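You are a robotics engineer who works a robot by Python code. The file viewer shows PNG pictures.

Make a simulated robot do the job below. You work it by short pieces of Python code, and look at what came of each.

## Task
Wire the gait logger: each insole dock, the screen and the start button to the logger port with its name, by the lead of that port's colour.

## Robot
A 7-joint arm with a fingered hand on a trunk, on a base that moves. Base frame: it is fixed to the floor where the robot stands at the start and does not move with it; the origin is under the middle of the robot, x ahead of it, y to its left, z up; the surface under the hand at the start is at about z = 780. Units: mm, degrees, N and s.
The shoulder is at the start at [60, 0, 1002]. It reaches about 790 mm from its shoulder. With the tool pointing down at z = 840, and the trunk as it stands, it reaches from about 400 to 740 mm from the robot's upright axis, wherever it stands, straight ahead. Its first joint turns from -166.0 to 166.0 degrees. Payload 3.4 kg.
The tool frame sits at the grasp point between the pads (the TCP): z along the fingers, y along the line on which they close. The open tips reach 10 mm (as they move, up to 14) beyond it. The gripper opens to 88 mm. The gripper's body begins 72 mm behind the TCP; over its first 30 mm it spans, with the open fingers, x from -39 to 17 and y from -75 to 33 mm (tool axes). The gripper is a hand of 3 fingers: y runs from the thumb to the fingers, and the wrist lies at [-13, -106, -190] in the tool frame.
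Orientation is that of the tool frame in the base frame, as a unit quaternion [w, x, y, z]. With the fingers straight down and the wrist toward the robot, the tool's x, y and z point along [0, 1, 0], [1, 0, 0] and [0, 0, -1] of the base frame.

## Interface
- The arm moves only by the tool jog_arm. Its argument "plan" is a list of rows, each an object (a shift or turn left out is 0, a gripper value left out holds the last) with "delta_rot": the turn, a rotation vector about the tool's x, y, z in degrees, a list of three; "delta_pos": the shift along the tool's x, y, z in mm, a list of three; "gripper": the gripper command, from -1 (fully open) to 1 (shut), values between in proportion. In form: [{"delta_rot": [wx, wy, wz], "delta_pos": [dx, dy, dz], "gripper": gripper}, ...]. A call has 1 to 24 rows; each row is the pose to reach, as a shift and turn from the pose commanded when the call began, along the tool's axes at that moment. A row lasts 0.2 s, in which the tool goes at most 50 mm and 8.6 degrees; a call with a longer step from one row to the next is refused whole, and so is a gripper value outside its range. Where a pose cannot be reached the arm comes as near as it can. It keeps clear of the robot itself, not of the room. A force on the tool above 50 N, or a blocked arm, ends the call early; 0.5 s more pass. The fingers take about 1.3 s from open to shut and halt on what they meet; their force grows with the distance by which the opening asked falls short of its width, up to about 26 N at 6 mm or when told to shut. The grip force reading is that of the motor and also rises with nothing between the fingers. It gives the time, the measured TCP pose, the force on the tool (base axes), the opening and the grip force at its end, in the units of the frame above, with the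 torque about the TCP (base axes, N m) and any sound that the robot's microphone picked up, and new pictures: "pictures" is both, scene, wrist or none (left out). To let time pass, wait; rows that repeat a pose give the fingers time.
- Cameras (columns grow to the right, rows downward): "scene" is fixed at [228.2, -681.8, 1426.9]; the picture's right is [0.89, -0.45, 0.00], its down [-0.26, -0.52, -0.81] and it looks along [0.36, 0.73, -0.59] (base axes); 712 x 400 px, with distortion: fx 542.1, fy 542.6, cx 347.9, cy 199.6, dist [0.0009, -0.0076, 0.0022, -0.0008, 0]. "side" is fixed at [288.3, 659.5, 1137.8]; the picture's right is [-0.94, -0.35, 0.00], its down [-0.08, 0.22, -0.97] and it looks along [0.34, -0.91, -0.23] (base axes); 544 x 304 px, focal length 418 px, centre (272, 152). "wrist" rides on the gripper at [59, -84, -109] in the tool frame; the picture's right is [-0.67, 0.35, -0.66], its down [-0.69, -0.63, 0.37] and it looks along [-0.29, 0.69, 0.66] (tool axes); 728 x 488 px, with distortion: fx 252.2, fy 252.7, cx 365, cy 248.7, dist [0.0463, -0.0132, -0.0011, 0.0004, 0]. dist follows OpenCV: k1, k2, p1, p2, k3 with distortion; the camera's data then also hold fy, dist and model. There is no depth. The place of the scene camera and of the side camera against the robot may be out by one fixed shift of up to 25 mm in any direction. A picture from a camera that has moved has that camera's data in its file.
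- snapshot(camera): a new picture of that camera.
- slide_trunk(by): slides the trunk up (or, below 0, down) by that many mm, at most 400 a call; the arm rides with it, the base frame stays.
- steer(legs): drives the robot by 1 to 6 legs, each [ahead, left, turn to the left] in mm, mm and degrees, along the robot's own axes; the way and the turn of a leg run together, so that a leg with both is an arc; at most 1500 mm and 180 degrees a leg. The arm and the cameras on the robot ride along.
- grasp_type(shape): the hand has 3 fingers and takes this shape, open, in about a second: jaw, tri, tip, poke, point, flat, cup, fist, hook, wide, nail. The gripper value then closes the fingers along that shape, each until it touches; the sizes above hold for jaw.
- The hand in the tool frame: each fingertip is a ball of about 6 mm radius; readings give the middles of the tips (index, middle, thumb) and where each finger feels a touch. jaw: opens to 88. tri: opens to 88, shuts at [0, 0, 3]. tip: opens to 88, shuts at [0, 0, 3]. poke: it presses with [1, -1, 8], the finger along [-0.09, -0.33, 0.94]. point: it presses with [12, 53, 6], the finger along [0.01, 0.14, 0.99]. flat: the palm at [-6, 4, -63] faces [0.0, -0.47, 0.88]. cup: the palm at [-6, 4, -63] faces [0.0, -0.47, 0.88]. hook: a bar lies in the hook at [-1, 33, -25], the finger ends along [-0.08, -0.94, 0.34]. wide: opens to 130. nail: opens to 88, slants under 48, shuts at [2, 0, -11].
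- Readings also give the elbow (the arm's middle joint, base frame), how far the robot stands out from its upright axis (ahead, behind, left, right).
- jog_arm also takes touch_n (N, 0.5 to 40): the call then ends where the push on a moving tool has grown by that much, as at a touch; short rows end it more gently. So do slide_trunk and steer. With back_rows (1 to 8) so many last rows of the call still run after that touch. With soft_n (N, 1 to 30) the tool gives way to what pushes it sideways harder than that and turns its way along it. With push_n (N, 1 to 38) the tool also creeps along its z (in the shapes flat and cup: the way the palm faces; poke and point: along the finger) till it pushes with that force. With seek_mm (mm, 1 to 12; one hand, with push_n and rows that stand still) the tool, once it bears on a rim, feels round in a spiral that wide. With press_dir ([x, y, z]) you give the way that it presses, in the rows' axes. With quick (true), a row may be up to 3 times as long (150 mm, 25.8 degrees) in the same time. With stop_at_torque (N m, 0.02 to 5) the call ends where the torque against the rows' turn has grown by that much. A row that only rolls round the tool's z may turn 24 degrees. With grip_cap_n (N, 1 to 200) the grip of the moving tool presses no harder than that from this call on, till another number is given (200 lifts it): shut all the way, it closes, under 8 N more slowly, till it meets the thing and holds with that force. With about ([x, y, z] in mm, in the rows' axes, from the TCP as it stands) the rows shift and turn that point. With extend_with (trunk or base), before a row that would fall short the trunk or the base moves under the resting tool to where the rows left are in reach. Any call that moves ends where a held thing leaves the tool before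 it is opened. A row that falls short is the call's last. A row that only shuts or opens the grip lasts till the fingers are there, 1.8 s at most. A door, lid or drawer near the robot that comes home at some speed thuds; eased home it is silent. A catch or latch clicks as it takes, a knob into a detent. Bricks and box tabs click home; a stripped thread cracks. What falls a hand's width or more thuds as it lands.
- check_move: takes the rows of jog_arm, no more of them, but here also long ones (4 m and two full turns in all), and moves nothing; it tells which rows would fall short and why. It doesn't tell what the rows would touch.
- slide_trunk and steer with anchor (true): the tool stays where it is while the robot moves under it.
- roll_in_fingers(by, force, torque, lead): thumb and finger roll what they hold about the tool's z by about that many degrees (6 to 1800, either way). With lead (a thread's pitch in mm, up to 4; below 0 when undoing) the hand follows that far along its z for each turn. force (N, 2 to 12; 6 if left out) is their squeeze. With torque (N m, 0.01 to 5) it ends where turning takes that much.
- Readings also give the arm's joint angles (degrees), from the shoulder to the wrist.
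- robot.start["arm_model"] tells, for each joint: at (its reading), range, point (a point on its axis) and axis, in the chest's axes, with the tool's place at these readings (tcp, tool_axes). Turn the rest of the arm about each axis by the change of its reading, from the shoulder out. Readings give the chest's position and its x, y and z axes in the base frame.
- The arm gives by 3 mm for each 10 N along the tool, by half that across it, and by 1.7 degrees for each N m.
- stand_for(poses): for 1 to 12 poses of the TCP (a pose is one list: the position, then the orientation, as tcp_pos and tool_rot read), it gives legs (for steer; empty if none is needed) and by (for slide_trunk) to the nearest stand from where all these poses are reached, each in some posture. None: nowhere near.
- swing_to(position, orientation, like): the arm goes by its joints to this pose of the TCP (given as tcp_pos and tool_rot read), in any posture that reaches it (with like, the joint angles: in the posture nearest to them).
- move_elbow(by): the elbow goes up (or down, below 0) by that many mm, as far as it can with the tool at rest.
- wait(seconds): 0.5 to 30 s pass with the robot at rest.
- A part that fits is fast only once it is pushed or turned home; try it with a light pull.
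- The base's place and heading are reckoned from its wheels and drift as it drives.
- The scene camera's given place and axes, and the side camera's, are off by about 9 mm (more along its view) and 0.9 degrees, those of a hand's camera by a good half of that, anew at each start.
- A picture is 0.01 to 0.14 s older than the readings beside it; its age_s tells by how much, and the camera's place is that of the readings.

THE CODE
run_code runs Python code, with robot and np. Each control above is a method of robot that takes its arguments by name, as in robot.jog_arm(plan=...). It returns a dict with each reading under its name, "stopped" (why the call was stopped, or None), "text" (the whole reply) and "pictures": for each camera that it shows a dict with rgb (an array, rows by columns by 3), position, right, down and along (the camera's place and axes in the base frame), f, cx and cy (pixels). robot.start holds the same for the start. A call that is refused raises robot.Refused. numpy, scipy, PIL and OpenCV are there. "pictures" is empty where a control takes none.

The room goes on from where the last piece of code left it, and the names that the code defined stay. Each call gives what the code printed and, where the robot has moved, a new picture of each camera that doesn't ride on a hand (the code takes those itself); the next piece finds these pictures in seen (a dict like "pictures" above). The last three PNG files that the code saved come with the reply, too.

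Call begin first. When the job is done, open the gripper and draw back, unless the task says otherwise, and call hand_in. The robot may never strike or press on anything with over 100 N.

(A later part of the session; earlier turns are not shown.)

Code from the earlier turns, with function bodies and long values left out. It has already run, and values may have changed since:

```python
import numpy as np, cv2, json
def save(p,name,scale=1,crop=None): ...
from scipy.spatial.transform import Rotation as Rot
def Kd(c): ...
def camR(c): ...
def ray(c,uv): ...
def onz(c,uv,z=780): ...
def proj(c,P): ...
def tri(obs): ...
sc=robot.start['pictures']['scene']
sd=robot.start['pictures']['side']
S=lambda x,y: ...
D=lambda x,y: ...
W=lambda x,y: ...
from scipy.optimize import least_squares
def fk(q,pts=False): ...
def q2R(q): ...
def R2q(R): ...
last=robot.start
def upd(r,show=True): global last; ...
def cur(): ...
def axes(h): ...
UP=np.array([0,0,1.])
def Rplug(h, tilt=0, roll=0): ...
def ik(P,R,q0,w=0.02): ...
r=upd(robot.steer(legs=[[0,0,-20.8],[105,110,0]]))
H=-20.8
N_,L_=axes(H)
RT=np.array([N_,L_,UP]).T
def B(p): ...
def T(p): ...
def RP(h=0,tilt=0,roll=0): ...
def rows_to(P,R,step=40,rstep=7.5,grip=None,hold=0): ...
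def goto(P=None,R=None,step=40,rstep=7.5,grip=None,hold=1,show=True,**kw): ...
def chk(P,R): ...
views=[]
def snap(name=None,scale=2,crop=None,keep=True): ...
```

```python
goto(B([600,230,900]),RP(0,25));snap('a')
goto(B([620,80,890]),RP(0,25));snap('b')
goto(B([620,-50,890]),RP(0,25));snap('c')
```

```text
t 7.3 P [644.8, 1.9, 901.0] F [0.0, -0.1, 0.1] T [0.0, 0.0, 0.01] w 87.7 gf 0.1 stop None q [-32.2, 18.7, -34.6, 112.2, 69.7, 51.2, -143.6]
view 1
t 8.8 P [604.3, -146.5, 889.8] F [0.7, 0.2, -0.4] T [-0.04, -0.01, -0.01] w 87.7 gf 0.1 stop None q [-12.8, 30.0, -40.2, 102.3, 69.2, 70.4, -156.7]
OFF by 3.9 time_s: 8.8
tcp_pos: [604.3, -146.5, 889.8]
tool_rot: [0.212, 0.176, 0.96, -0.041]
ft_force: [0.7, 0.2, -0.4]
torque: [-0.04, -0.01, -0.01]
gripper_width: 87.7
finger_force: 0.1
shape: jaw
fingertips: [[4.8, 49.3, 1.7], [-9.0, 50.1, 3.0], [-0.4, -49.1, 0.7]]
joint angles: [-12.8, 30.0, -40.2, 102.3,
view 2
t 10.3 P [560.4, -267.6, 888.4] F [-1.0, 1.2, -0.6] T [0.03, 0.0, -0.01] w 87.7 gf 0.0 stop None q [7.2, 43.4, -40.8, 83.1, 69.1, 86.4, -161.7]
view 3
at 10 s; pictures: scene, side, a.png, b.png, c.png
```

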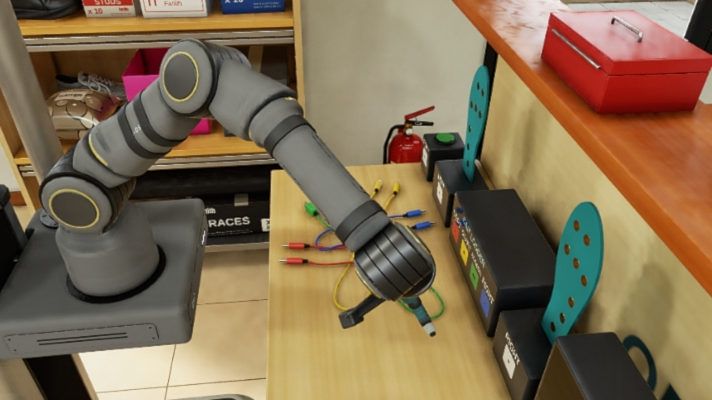

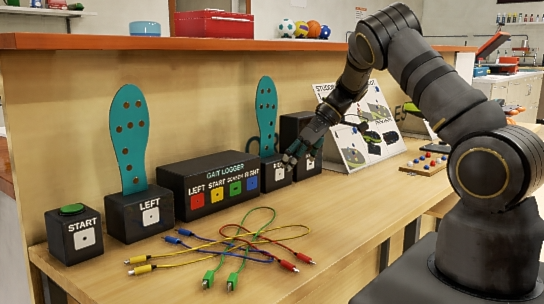

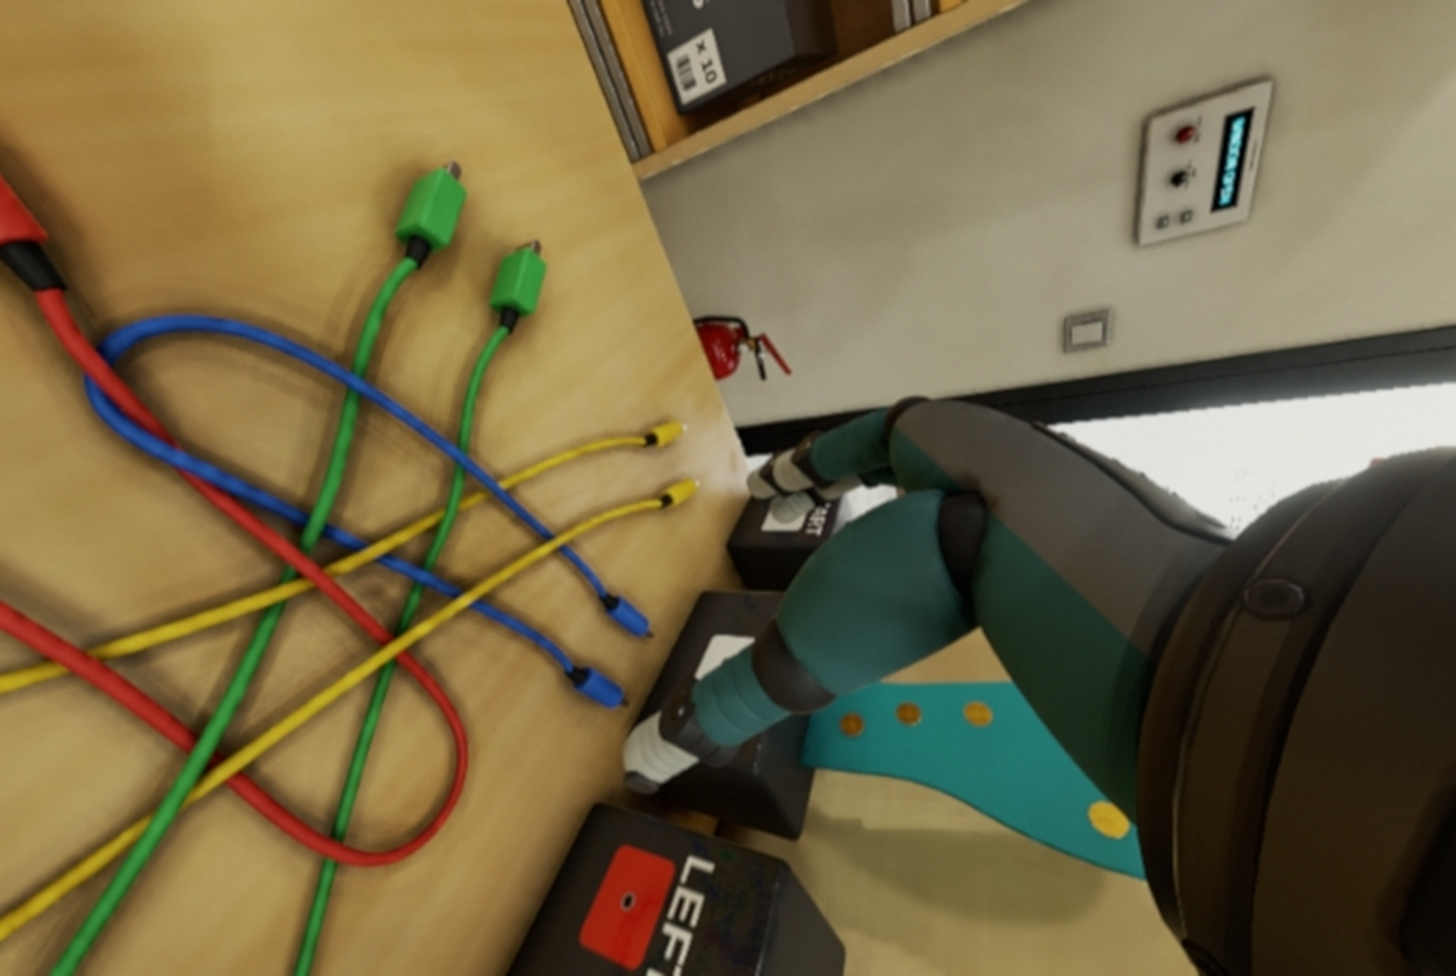

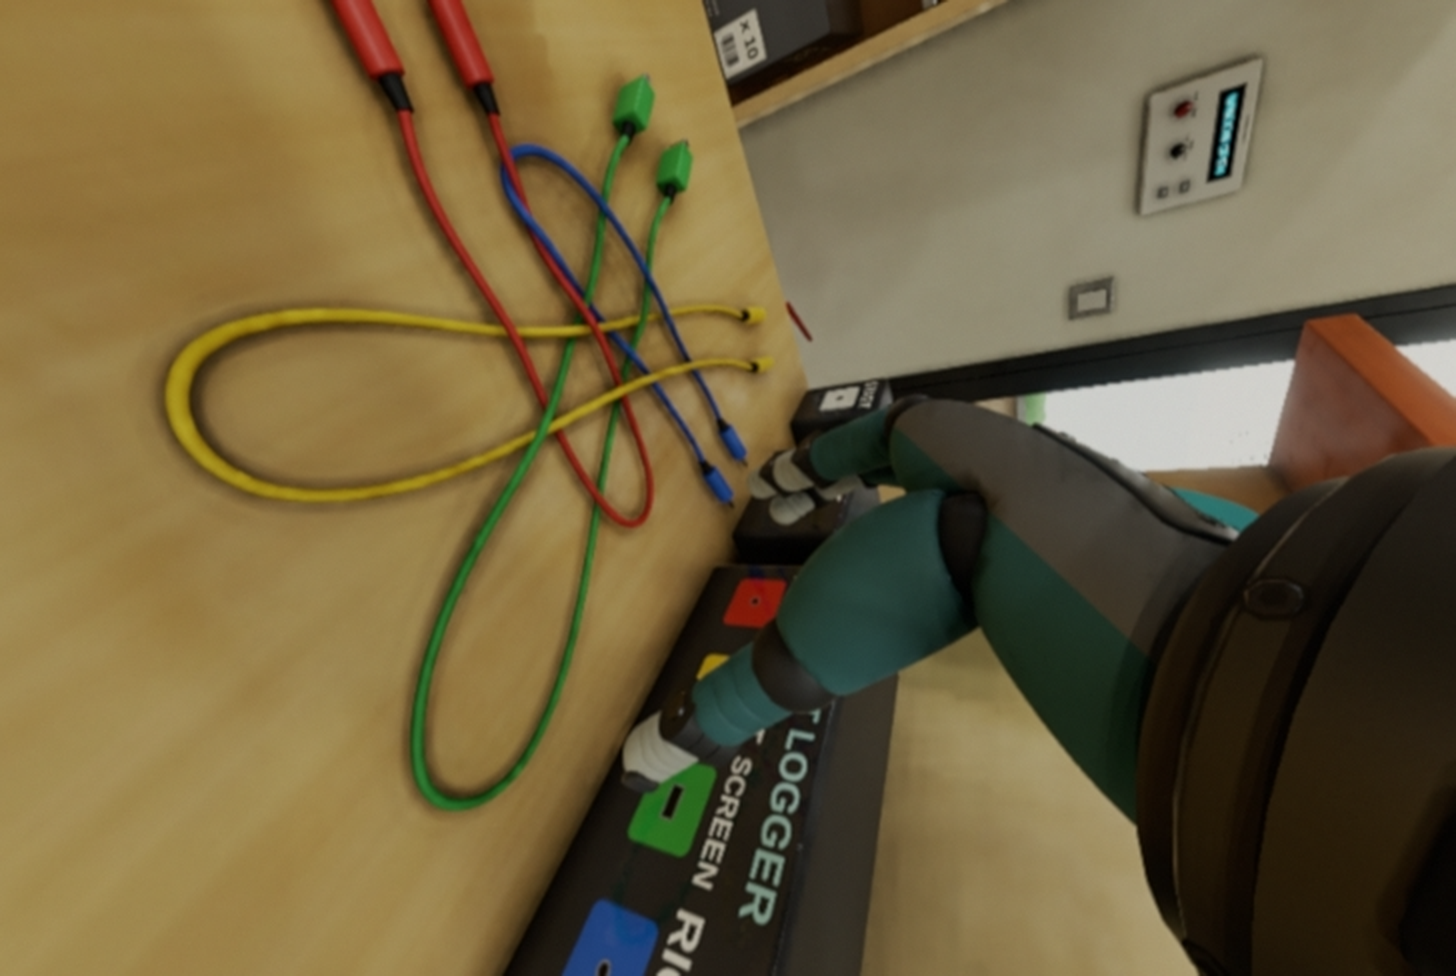

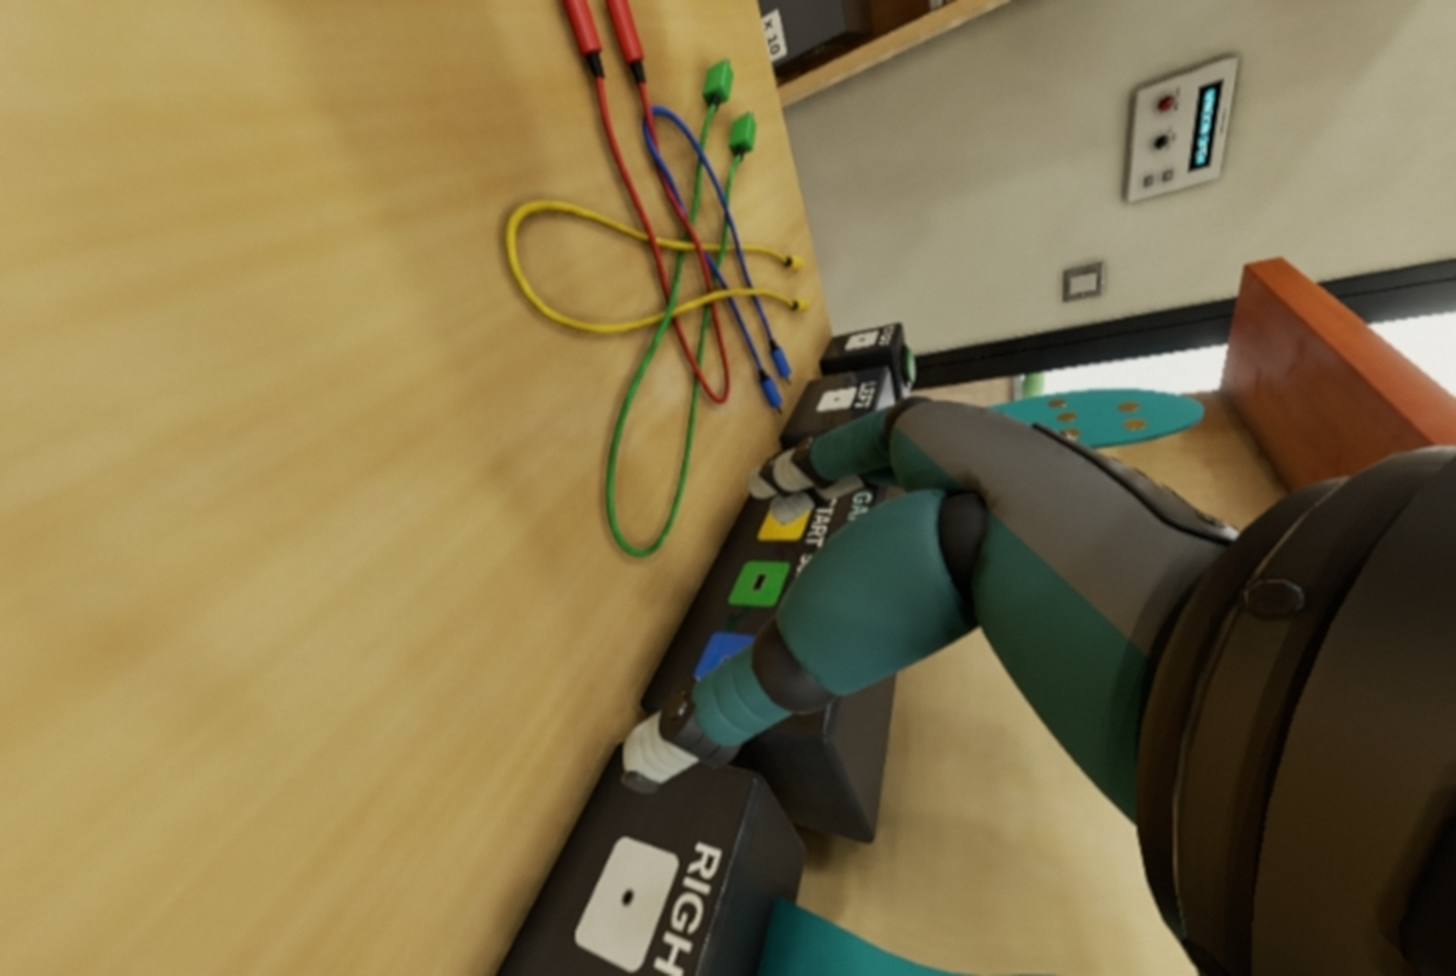

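```python
def chest(P,R):
    C=np.array(last['chest axes']).T;c=np.array(last['chest position'])
    return C.T@(np.array(P)-c),C.T@R
def ikb(P,R,q0,w=0.02): return ik(*chest(P,R),np.array(q0,float),w)
goto(B([540,100,1000]),RP(0,25))
q,e=ikb(B([540,100,1000]),RP(0,25),[50,20,40,110,-10,50,-110]);print(q,e)
goto(B([560,-50,930]),RP(-60,10));snap('a')
goto(B([600,100,900]),RP(-70,10));snap('b')
goto(B([600,300,900]),RP(-60,10));snap('c')
```

```text
t 12.3 P [541.5, -97.5, 1000.9] F [0.4, 0.6, -0.3] T [0.0, -0.01, 0.0] w 87.7 gf 0.1 stop None q [-23.5, -1.7, -43.9, 113.1, 45.9, 67.7, -136.8]
[  54.    -1.7   32.5  113.7   48.1   68.9 -138.3] 0.00016142550554740784
t 14.7 P [505.8, -245.4, 930.1] F [-0.8, -0.3, 0.4] T [0.05, 0.02, 0.02] w 87.7 gf 0.0 stop None q [-15.7, 13.3, -54.4, 113.8, 58.9, 48.6, -105.7]
view 4
t 16.4 P [598.5, -118.8, 899.9] F [0.1, 0.7, 1.0] T [0.01, 0.01, 0.02] w 87.7 gf 0.1 stop None q [-38.7, 10.5, -46.5, 121.2, 49.0, 19.7, -70.1]
view 5
t 18.8 P [665.5, 67.1, 900.6] F [-0.9, -1.8, -0.2] T [0.01, 0.01, -0.04] w 87.7 gf 0.0 stop None q [-71.9, 21.6, -53.9, 112.9, 37.1, 18.9, -38.3]
view 6
at 19 s; pictures: scene, side, a.png, b.png, c.png
```

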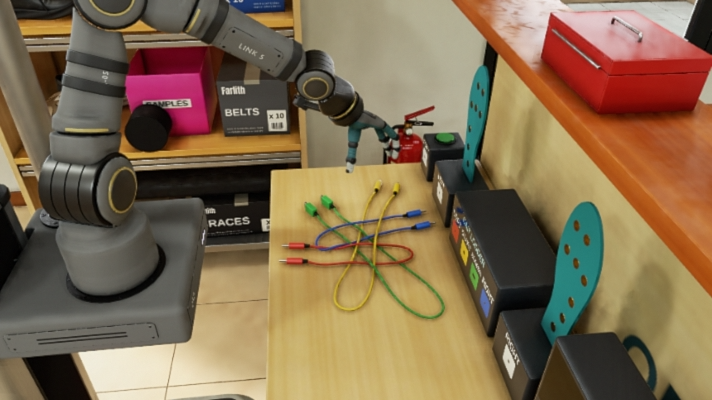

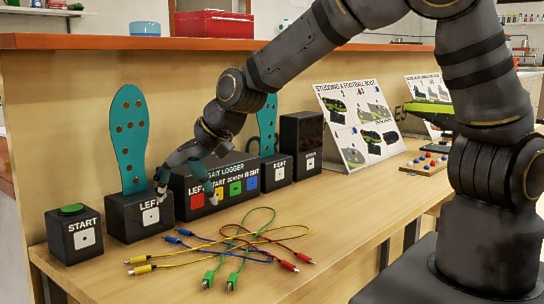

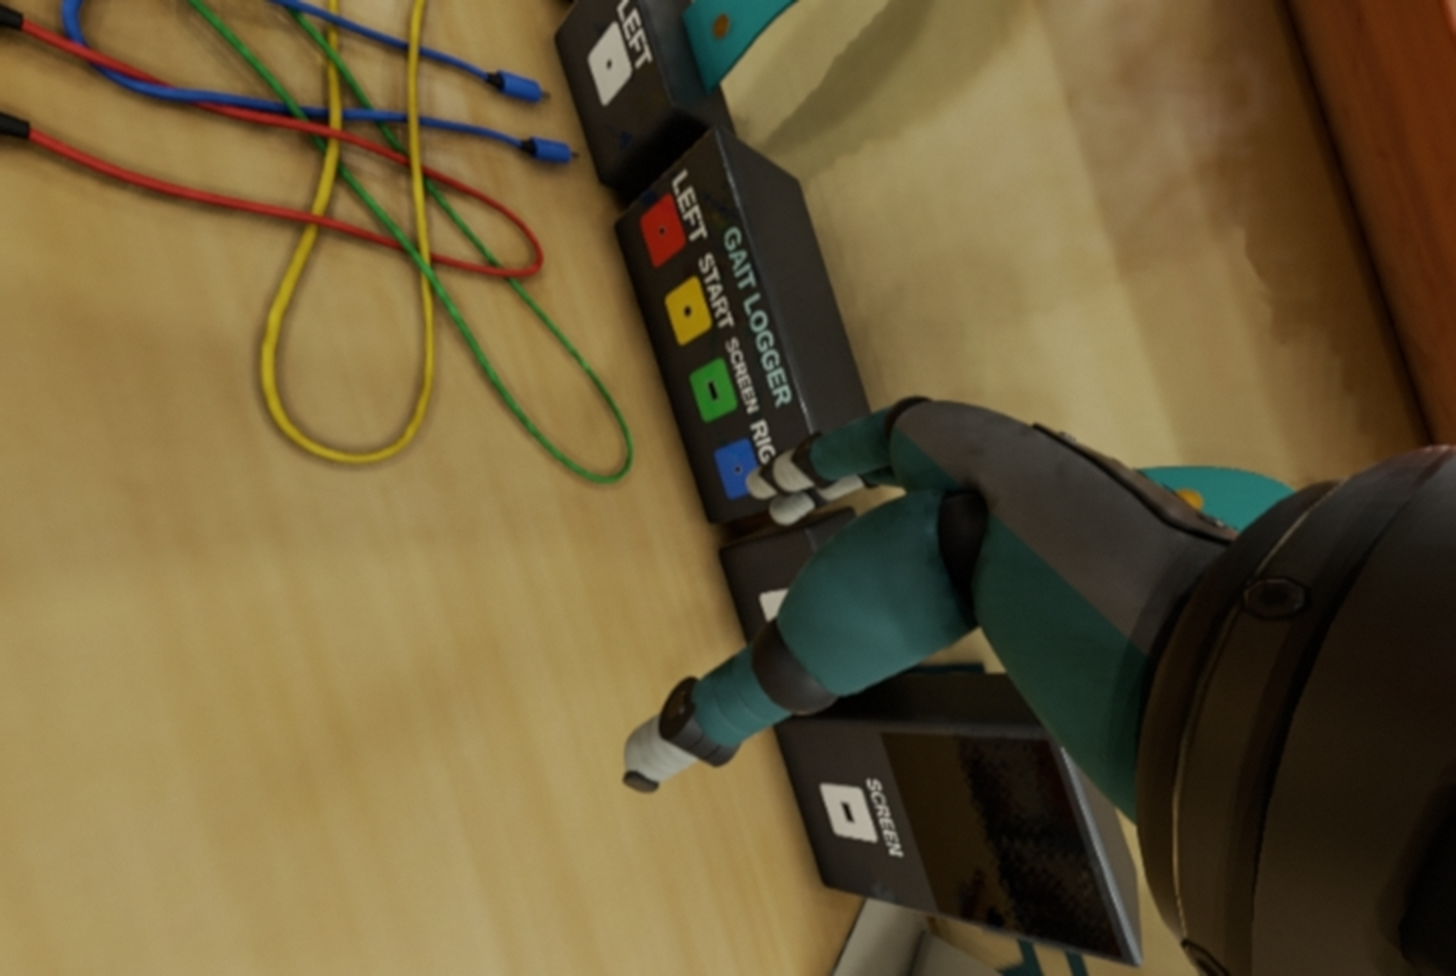

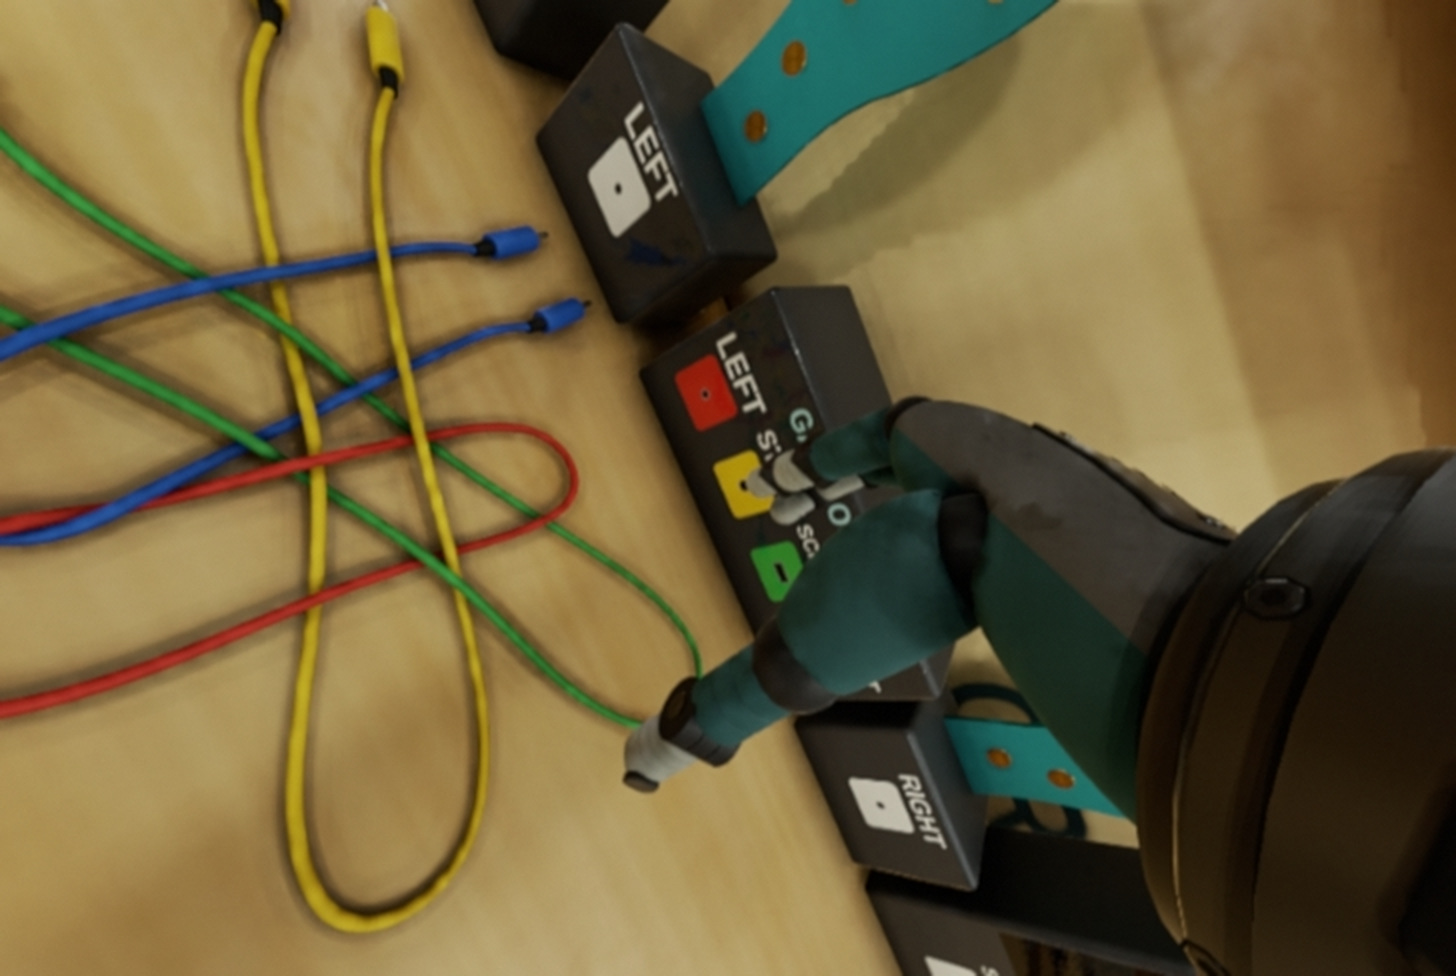

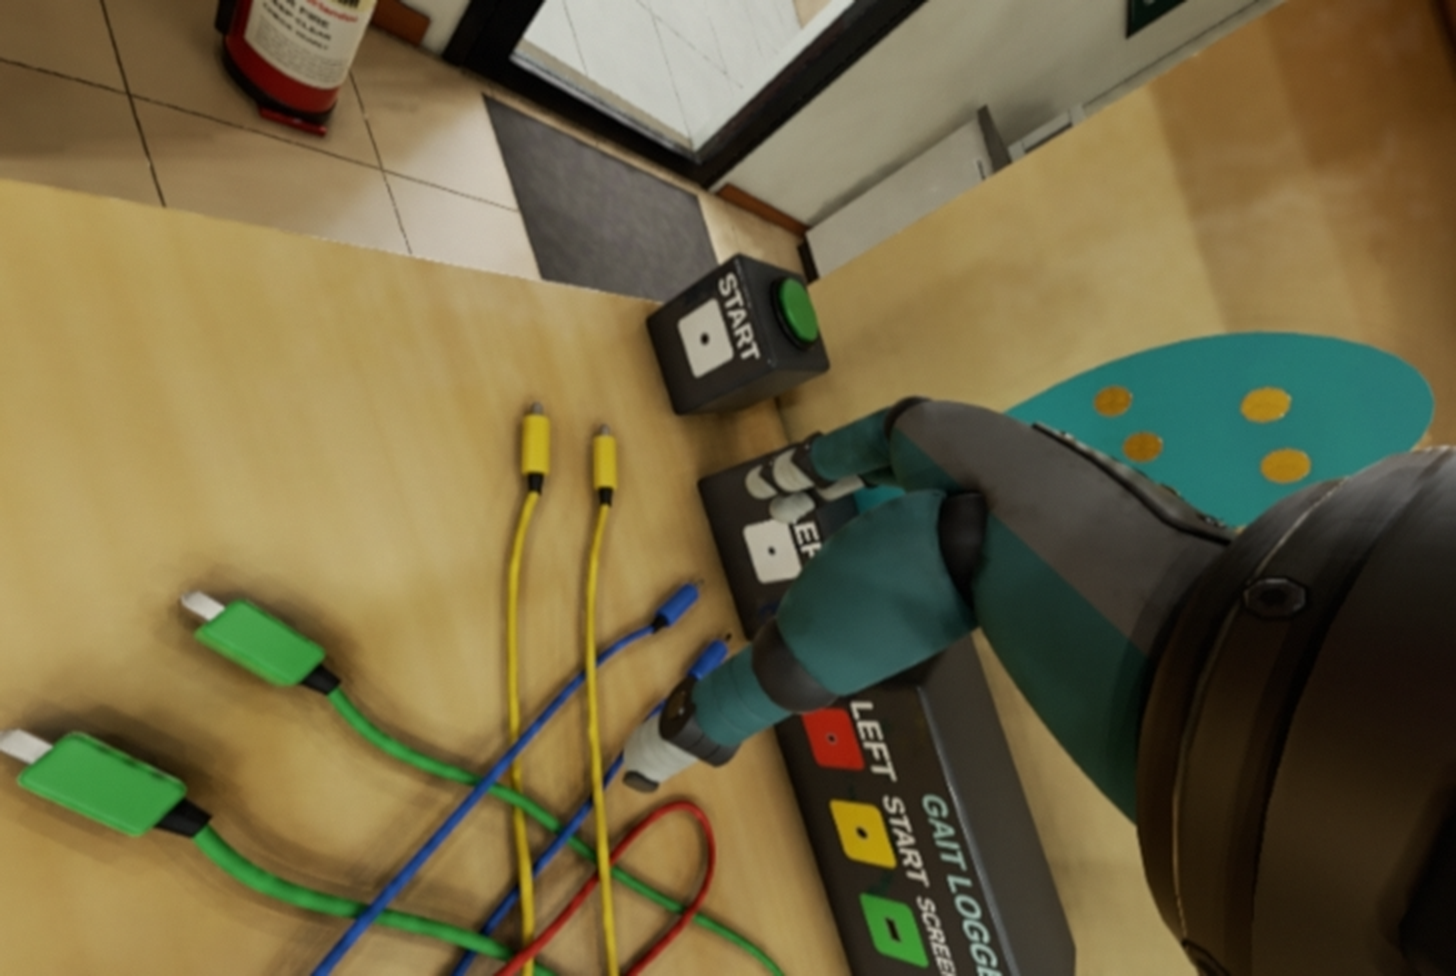

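```python
goto(B([580,330,900]),RP(-125,0));snap('a')
goto(B([590,150,900]),RP(-130,-15));snap('b')
goto(B([620,-80,880]),RP(-100,0,0));snap('c')
```

```text
t 21.3 P [658.7, 101.9, 900.0] F [-0.1, -0.8, -0.4] T [0.02, 0.01, -0.01] w 87.7 gf 0.0 stop None q [-95.0, 63.7, -85.5, 98.3, 39.0, 53.3, 44.8]
view 7
t 23.4 P [605.9, -68.1, 901.5] F [0.8, 0.5, -0.8] T [-0.01, 0.0, 0.02] w 87.7 gf 0.2 stop None q [-88.3, 35.9, -88.7, 126.3, 47.0, 21.5, 17.3]
view 8
t 25.1 P [553.4, -293.9, 877.0] F [0.0, -0.1, 1.3] T [-0.01, -0.01, 0.0] w 87.7 gf 0.1 stop None q [-5.1, 27.2, -39.4, 105.5, 63.2, 29.6, -65.8]
OFF by 3.9 time_s: 25.1
tcp_pos: [553.4, -293.9, 877.0]
tool_rot: [-0.003, 0.87, 0.494, 0.003]
ft_force: [0.0, -0.1, 1.3]
torque: [-0.01, -0.01, 0.0]
gripper_width: 87.7
finger_force: 0.1
shape: jaw
fingertips: [[4.8, 49.3, 1.7], [-9.0, 50.1, 3.0], [-0.4, -49.1, 0.7]]
joint angles: [-5.1, 27.2, -39.4, 105.5, 6
view 9
at 25 s; pictures: scene, side, a.png, b.png, c.png
```

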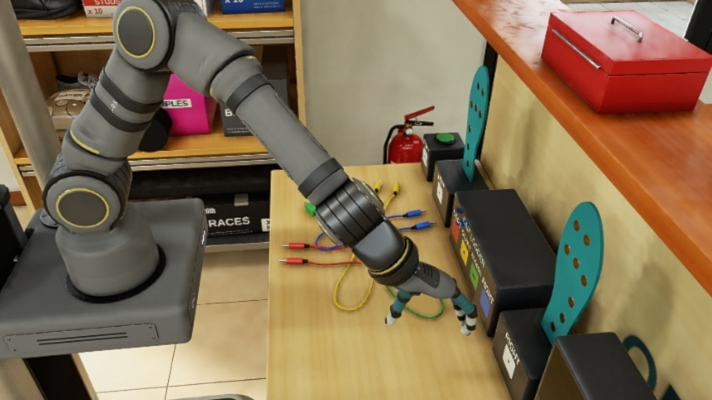

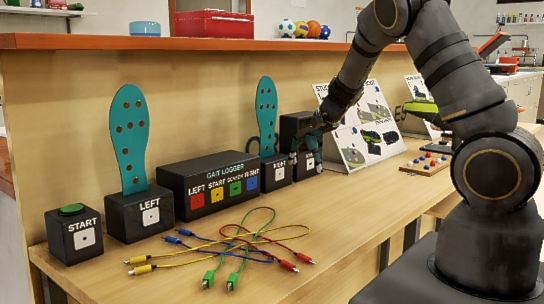

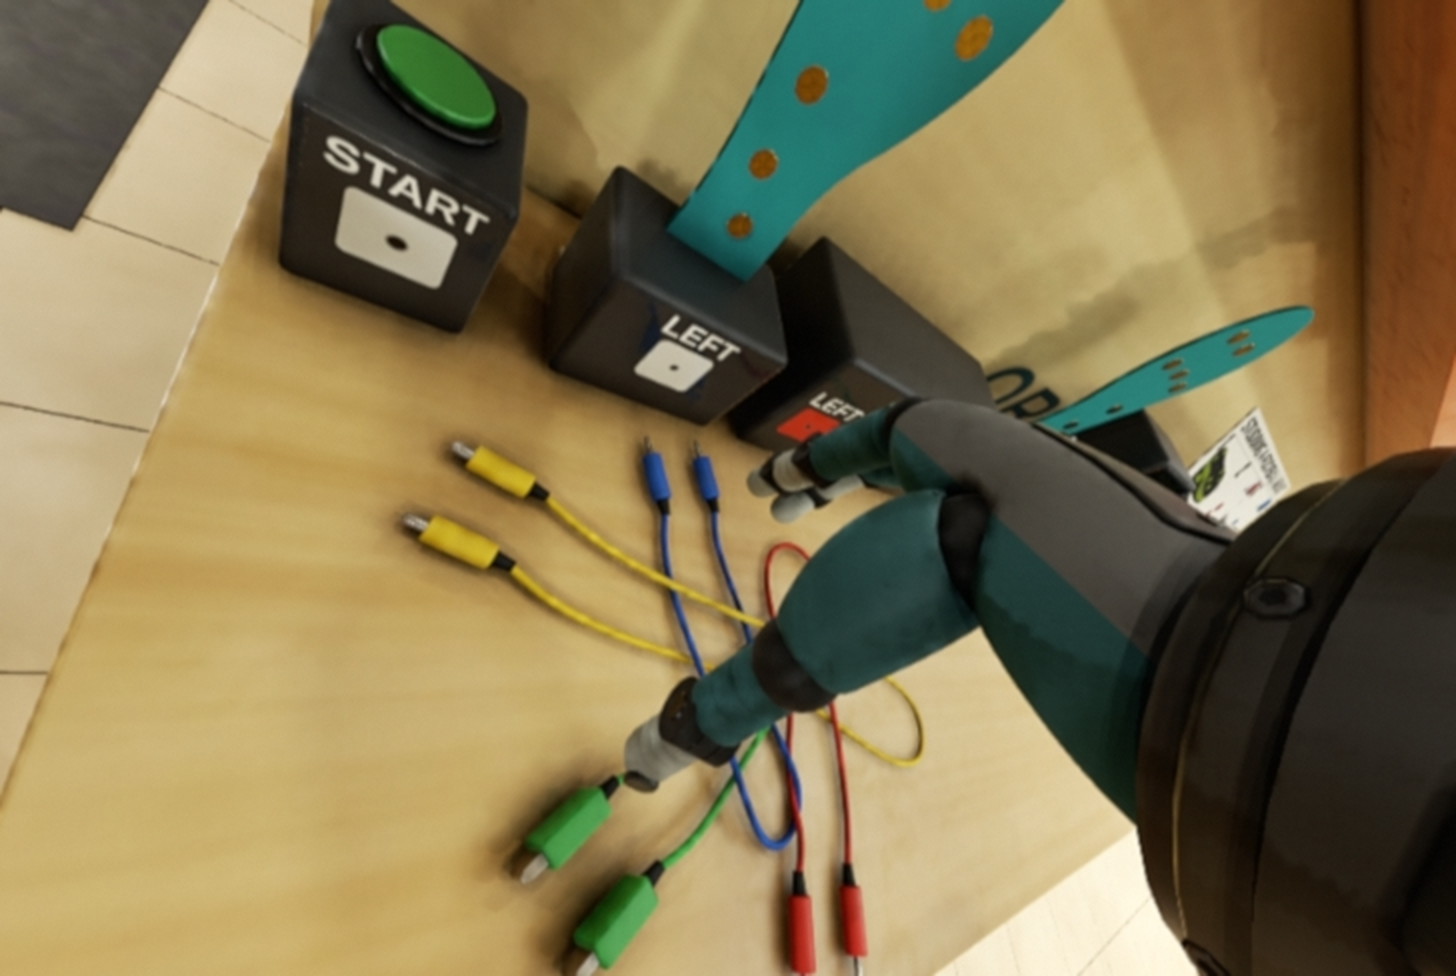

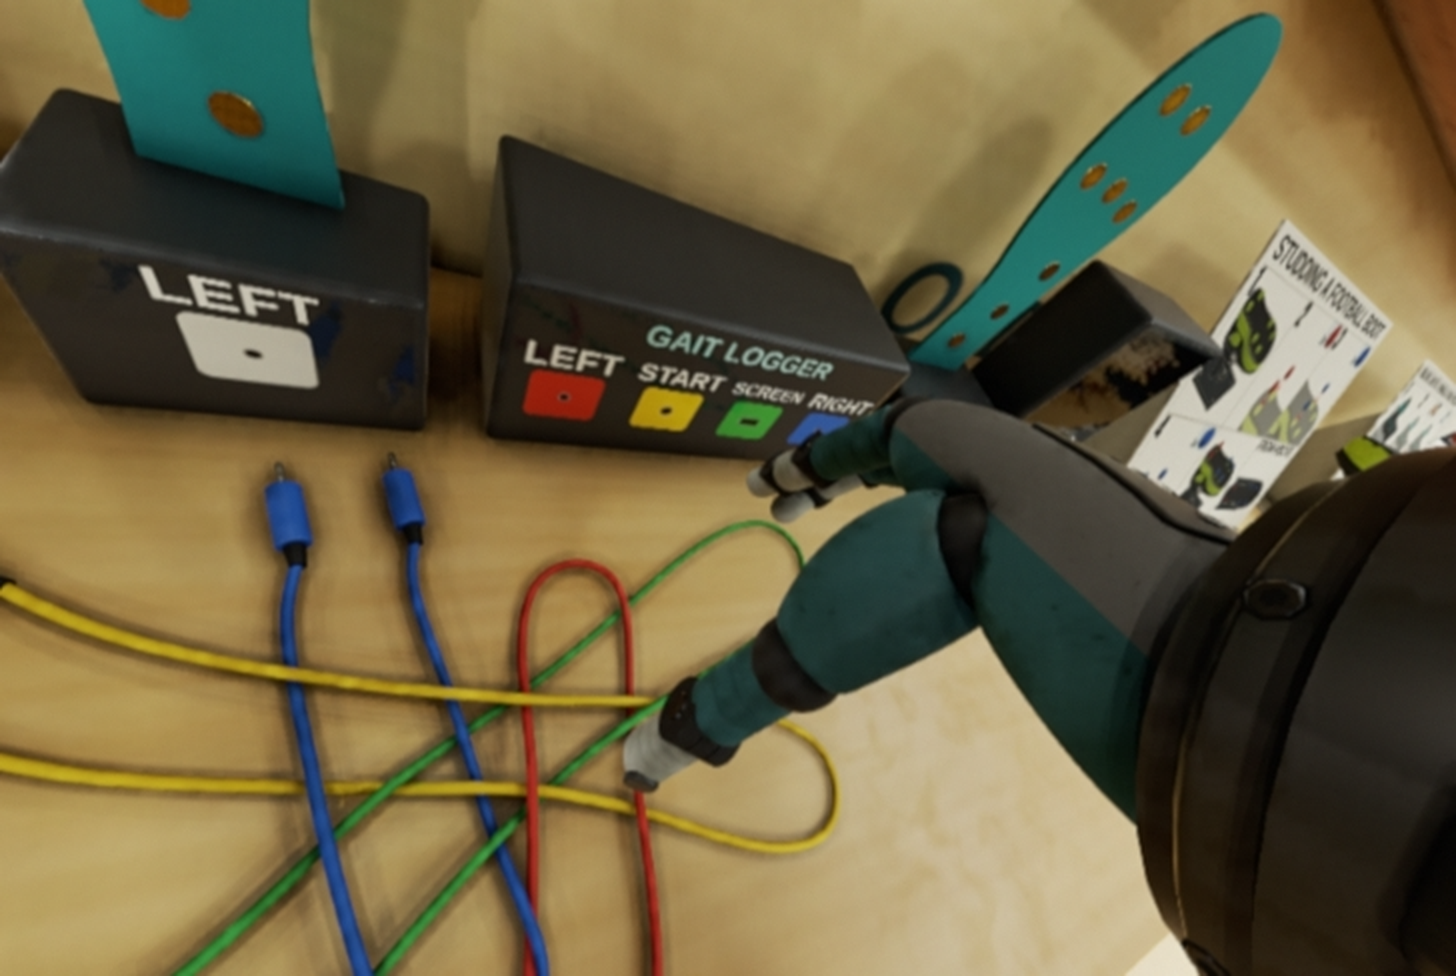

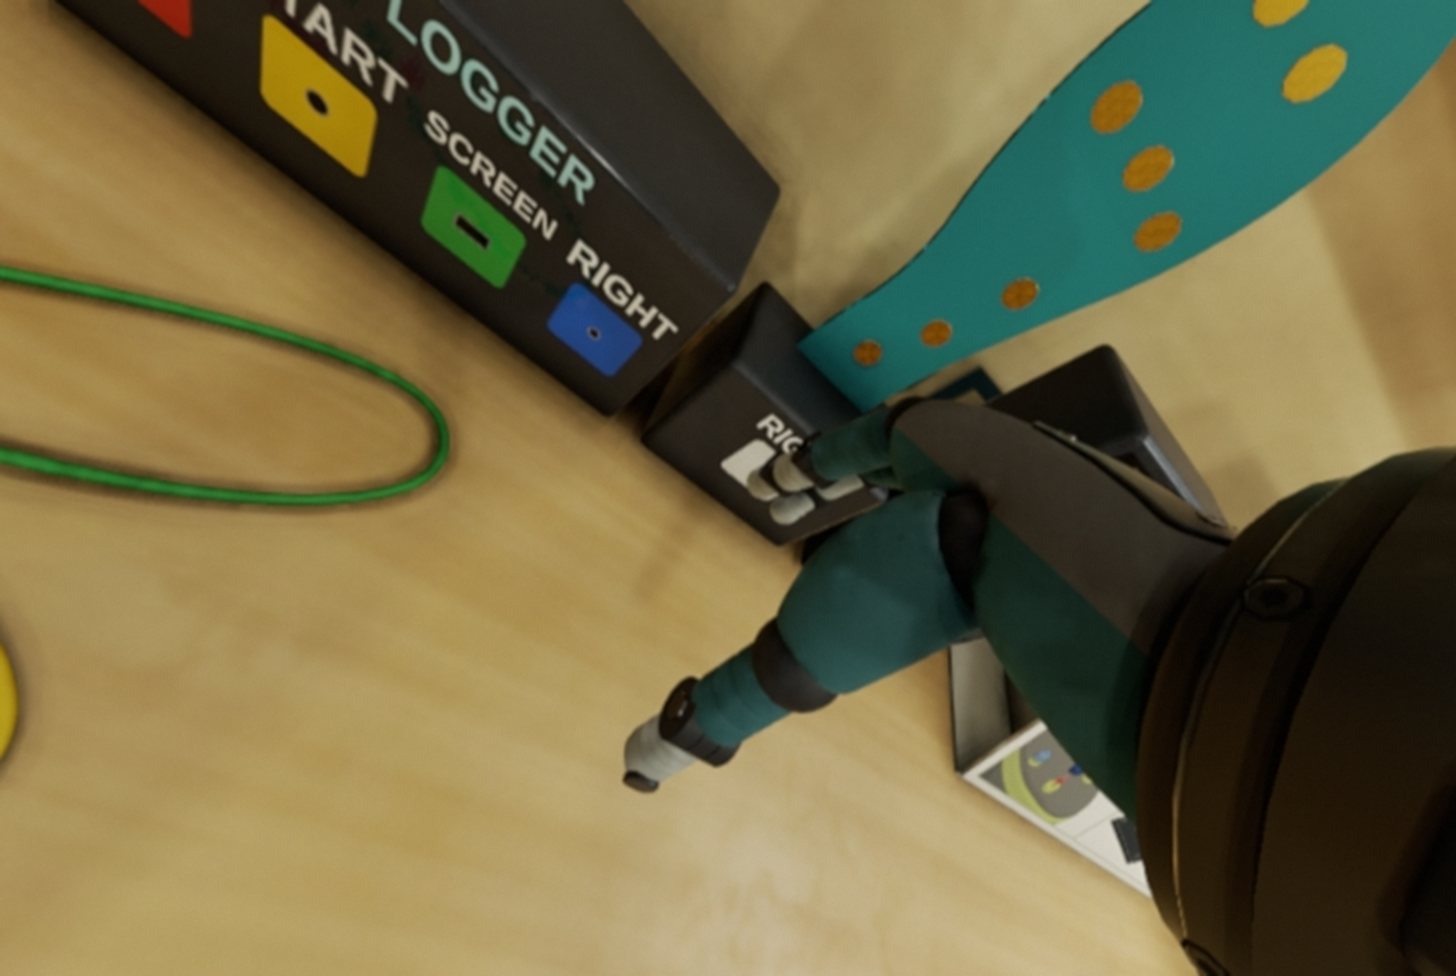

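```python
OBS={0:dict(START=(700,584),LEFT=(627,724),Lred=(520,929),L2=(771,768),L3=(822,770),L4=(893,771),L5=(897,814),L6=(892,861),L7=(971,823),L8=(971,877)),
1:dict(Lred=(628,901),L1=(851,724),L2=(909,714),L3=(978,714),L6=(1109,819)),
2:dict(Lred=(755,601),Lgrn=(673,802)),
3:dict(RIGHT=(628,897),Lgrn=(759,582),LEFT=(836,399)),
4:dict(LEFT=(609,65),Lred=(662,232),Lyel=(688,311),Lgrn=(714,390),Lblu=(738,470),SCREEN=(848,812),L1=(721,26)),
5:dict(LEFT=(618,189),Lred=(706,394),Lgrn=(782,572),RIGHT=(880,805),L1=(756,126),L2=(794,58),R1=(1000,759),R2=(1062,778)),
6:dict(START=(705,339),LEFT=(772,551),Lred=(832,739),Lyel=(862,833),Lgrn=(894,930),L4=(1113,401),L5=(1143,447),L7=(1266,404),L8=(1286,465)),
7:dict(START=(397,242),LEFT=(674,368),L1=(739,226),L2=(763,164),L3=(812,85),L6=(973,38)),
8:dict(LEFT=(254,353),Lred=(564,397),Lyel=(666,411),Lgrn=(749,422),L1=(236,115),R1=(957,341),R2=(1000,312),R3=(1049,272),R4=(1094,176),R5=(1115,191),R6=(1125,212),R8=(1195,120)),
9:dict(Lyel=(318,102),Lgrn=(473,232),Lblu=(594,333),R1=(868,353),R2=(936,333),R3=(1020,294),R4=(1116,107),R5=(1148,168),R6=(1158,231),R8=(1315,73))}
def refine(c,uv,name):
    im=c['rgb'].astype(float);u,v=uv
    if name[0] in 'LR' and name[1].isdigit(): return np.array(uv)
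    g=im.max(2);rad=5 if name in('Lgrn','SCREEN') else 3
    for it in range(3):
        ys,xs=np.mgrid[int(round(v))-rad-1:int(round(v))+rad+2,int(round(u))-rad-1:int(round(u))+rad+2]
        m=((xs-u)**2+(ys-v)**2)<=(rad+.5)**2
        a=g[ys,xs];bg=np.percentile(a[m],75);w=np.clip(bg-a-0.25*(bg-a[m].min()),0,None)*m
        u,v=(w*xs).sum()/w.sum(),(w*ys).sum()/w.sum()
    return np.array([u,v]) if np.hypot(u-uv[0],v-uv[1])<1.2 else np.array(uv)
OB={i:{n:refine(views[i],W(*uv),n) for n,uv in d.items()} for i,d in OBS.items()}
HE=np.zeros(6)
def cal(c,he=None,dv=None):
    he=HE if he is None else he
    R=camR(c);P=np.array(c['position'])+R@he[:3];R=R@Rot.from_rotvec(np.radians(he[3:])).as_matrix()
    if dv is not None:
        P=P+dv[:3];R=Rot.from_rotvec(np.radians(dv[3:])).as_matrix()@R
    d=dict(c);d.update(position=P,right=R[:,0],down=R[:,1],along=R[:,2]);return d
def bundle(OB):
    names=sorted({n for d in OB.values() for n in d if sum(n in e for e in OB.values())>1})
    X0=np.array([tri([(views[i],d[n]) for i,d in OB.items() if n in d])[0] for n in names]);ids=list(OB)
    def f(x):
        he=x[:6];X=x[6:6+3*len(names)].reshape(-1,3);dv=x[6+3*len(names):].reshape(-1,6);res=[]
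        for k,i in enumerate(ids):
            c=cal(views[i],he,dv[k]);ns=[n for n in OB[i] if n in names]
            res.append(((proj(c,X[[names.index(n) for n in ns]])-np.array([OB[i][n] for n in ns]))/0.3).ravel())
        return np.r_[np.concatenate(res),he[:3]/4,he[3:]/0.5,(dv[:,:3]/0.4).ravel(),(dv[:,3:]/0.08).ravel()]
    s=least_squares(f,np.r_[np.zeros(6),X0.ravel(),np.zeros(6*len(ids))],loss='soft_l1')
    cov=np.linalg.inv(s.jac.T@s.jac)
    X=s.x[6:6+3*len(names)].reshape(-1,3)
    print('HE',s.x[:6].round(2).tolist(),'sd',np.sqrt(np.diag(cov))[:6].round(2).tolist(),'rms',np.sqrt(np.mean(s.fun**2)))
    print(np.round(s.x[6+3*len(names):].reshape(-1,6),2).tolist())
    return s.x[:6],dict(zip(names,X))
HE,PTS=bundle(OB)
for n,X in PTS.items(): print(n,T(X))
for i in (0,5,9):
    c=cal(views[i]);print(c['R'].T@(c['position']-c['P']),views[i]['R'].T@(views[i]['position']-c['P']))
c=cal(views[9]);print(proj(c,c['P']+c['tips']@c['R'].T)*2+.5);c=views[9];print(proj(c,c['P']+c['tips']@c['R'].T)*2+.5)
```

```text
HE [-0.75, -0.27, -8.21, -0.08, -0.26, 0.41] sd [1.61, 0.54, 1.66, 0.1, 0.09, 0.08] rms 0.4801695835522205
[[-0.15, -0.12, -0.07, -0.04, 0.04, -0.04], [0.09, 0.02, 0.15, 0.01, -0.05, -0.01], [-0.04, 0.32, -0.46, 0.01, 0.08, 0.04], [0.1, -0.18, 0.1, -0.02, -0.03, -0.03], [0.07, -0.2, 0.57, -0.06, -0.18, -0.0], [-0.41, 0.06, -0.13, 0.03, 0.05, -0.02], [0.16, 0.06, 0.18, 0.04, -0.06, 0.01], [0.12, -0.07, -0.24, 0.03, 0.01, 0.01], [-0.17, -0.06, 0.07, -0.05, 0.02, -0.0], [0.1, 0.23, -0.11, 0.05, 0.01, 0.03]]
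L1 [781.6 286.2 891.9]
L2 [781.8 298.1 922.4]
L3 [781.4 304.1 957.7]
L4 [ 782.   313.2 1002.5]
L5 [ 782.1  289.1 1007.5]
L6 [ 781.2  264.3 1007.7]
L7 [ 781.9  294.3 1047.7]
L8 [ 782.2  268.1 1047.8]
LEFT [733.5 286.7 826.8]
Lblu [732.9  -5.5 825.5]
Lgrn [732.2  52.3 826.7]
Lred [732.7 168.6 826.9]
Lyel [732.3 110.7 826.8]
R1 [ 777.1 -113.6  893.3]
R2 [ 777.7 -125.4  923.2]
R3 [ 778.1 -132.1  957.9]
R4 [ 778.4  -91.9 1008.1]
R5 [ 778.  -116.8 1008.2]
R6 [ 777.7 -140.7 1003.1]
R8 [ 778.7 -122.3 1048.4]
RIGHT [ 731.1 -114.1  826.4]
START [734.2 422.1 826.7]
[  62.6  -89.7 -116.3] [  59.6  -83.9 -111.3]
[  61.9  -89.6 -114.1] [  58.9  -83.8 -109.1]
[  61.9  -90.  -116.1] [  58.9  -84.2 -111. ]
[[758.7 482.9]
 [780.5 507.4]
 [650.3 744.6]]
[[755.5 482.4]
 [778.1 508.2]
 [636.6 762. ]]
at 25 s; pictures: none, as the robot has not moved
```

```python
def settle(t=0.5,show=False): return upd(robot.wait(seconds=t),show)
def snap(name=None,scale=2,crop=None):
    settle()
    c=robot.snapshot(camera='wrist')['pictures']['wrist']
    c['P'],c['R']=cur();c['tips']=np.array(last['fingertips'])
    views.append(c)
    if name: save(c,name,scale,crop)
    print('view',len(views)-1,T(c['P']))
    return c
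def grip(g,show=True,**kw): return upd(robot.jog_arm(plan=[{'gripper':g}],**kw),show)
goto(B([540,-50,880]),RP(-90,0))
for sh in ('jaw','tri','tip','nail'):
    upd(robot.grasp_type(shape=sh),False)
    for g in (0.3,0.55,0.72,0.9):
        grip(g,False);settle();print(sh,g,last['gripper_width'],last['fingertips'])
        if g==0.72:
            c=snap();cc=cal(c);print(proj(cc,c['P']+c['tips']@c['R'].T).tolist(),proj(c,c['P']+c['tips']@c['R'].T).tolist(),c['R'].T@(c['position']-c['P']))
ims=[]
for c in views[-4:]:
    im=cv2.resize(c['rgb'][240:360,300:440],None,fx=5,fy=5,interpolation=cv2.INTER_CUBIC)
    for cc,col in((cal(c),(255,0,0)),(c,(0,255,255))):
        for t in c['tips']:
            X=c['P']+c['R']@t;u=(proj(cc,X)[0]-[300,240]+.5)*5
            cv2.circle(im,tuple(np.round(u).astype(int)),int(5*252*6/np.linalg.norm(X-cc['position'])),col,1)
    ims.append(im)
save(np.vstack([np.hstack(ims[:2]),np.hstack(ims[2:])]),'a')
```

```text
t 26.4 P [486.5, -240.3, 879.7] F [0.5, 0.6, 0.1] T [-0.02, 0.0, 0.01] w 87.7 gf 0.0 stop None q [-2.6, 10.1, -37.9, 124.5, 62.1, 28.6, -84.4]
jaw 0.3 31.1 [[5.8, 22.1, 3.5], [-9.0, 21.0, 2.6], [0.1, -21.6, 1.1]]
jaw 0.55 17.6 [[5.1, 16.1, 3.8], [-9.3, 16.0, 2.5], [-0.3, -16.1, 3.1]]
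jaw 0.72 11.3 [[5.3, 12.4, 4.4], [-9.1, 13.4, 4.0], [0.0, -13.0, 3.5]]
view 10 [540.2 -52.  879.6]
[[358.9007277673991, 276.02957293066777], [374.37689199105824, 288.65180997741805], [350.3576563121613, 311.99287859037645]] [[355.95330361300034, 277.36995132095757], [372.1630666010219, 290.7157858376772], [346.43170296842044, 315.53447891546887]] [  59.   -83.6 -110.3]
jaw 0.9 5.9 [[5.9, 7.9, 3.2], [-9.1, 8.9, 3.0], [0.4, -9.5, 2.3]]
tri 0.3 31.4 [[6.8, 20.5, 2.7], [-7.6, 20.1, 3.5], [-0.5, -21.7, 1.2]]
tri 0.55 18.2 [[6.8, 15.2, 2.9], [-7.5, 17.0, 2.4], [0.0, -17.2, 3.6]]
tri 0.72 10.6 [[7.0, 11.2, 3.2], [-7.1, 12.3, 2.7], [-0.2, -12.8, 2.8]]
view 11 [540.2 -52.  879.6]
[[357.6110876057011, 275.08946491180586], [373.1636529761315, 287.4541413074608], [351.45094560493885, 311.6768019811171]] [[354.5806696196697, 276.384347229779], [370.88633750286056, 289.47007611146597], [347.5885249695015, 315.2121186095137]] [  59.   -83.6 -110.3]
tri 0.9 5.3 [[7.1, 8.1, 2.5], [-6.8, 8.1, 3.8], [0.3, -9.3, 2.6]]
tip 0.3 31.0 [[1.5, 20.6, 2.7], [-8.0, -3.0, -39.1], [0.4, -22.2, 2.9]]
tip 0.55 17.7 [[-0.1, 14.7, 3.6], [-7.3, -3.5, -40.4], [0.1, -15.9, 3.0]]
tip 0.72 14.3 [[-0.8, 11.7, 2.9], [-7.3, -3.5, -40.4], [-0.5, -13.3, 2.1]]
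view 12 [540.2 -52.  879.6]
[[366.280343810367, 282.12364969078476], [420.11955213381935, 288.24317336671766], [352.2057859064267, 312.44292263753283]] [[363.6746635089041, 283.83356055594294], [420.713107736658, 291.16100414979746], [348.37089913674276, 316.04591950469]] [  59.   -83.6 -110.3]
tip 0.9 3.4 [[1.0, 9.5, 4.1], [-7.2, -3.1, -40.0], [-0.1, -9.6, 3.2]]
nail 0.3 29.7 [[0.9, 20.9, -10.0], [-7.3, -2.8, -39.3], [1.2, -21.9, -11.6]]
nail 0.55 19.6 [[2.0, 16.3, -10.2], [-8.3, -2.3, -38.8], [2.0, -15.8, -10.8]]
nail 0.72 12.1 [[1.6, 11.4, -9.7], [-7.2, -3.3, -39.8], [2.5, -12.4, -11.2]]
view 13 [540.2 -52.  879.6]
[[376.71840248557686, 274.3032639569008], [419.13838952848545, 288.12944283699494], [363.9138426707832, 302.9130948313024]] [[374.6726706938253, 275.73415912462974], [419.6590929266288, 291.0233954525266], [360.74849471691726, 306.20264309564516]] [  59.   -83.6 -110.3]
nail 0.9 5.0 [[3.2, 7.6, -10.7], [-7.4, -3.3, -38.7], [1.7, -7.8, -12.3]]
at 61 s; pictures: scene, side, a.png
```

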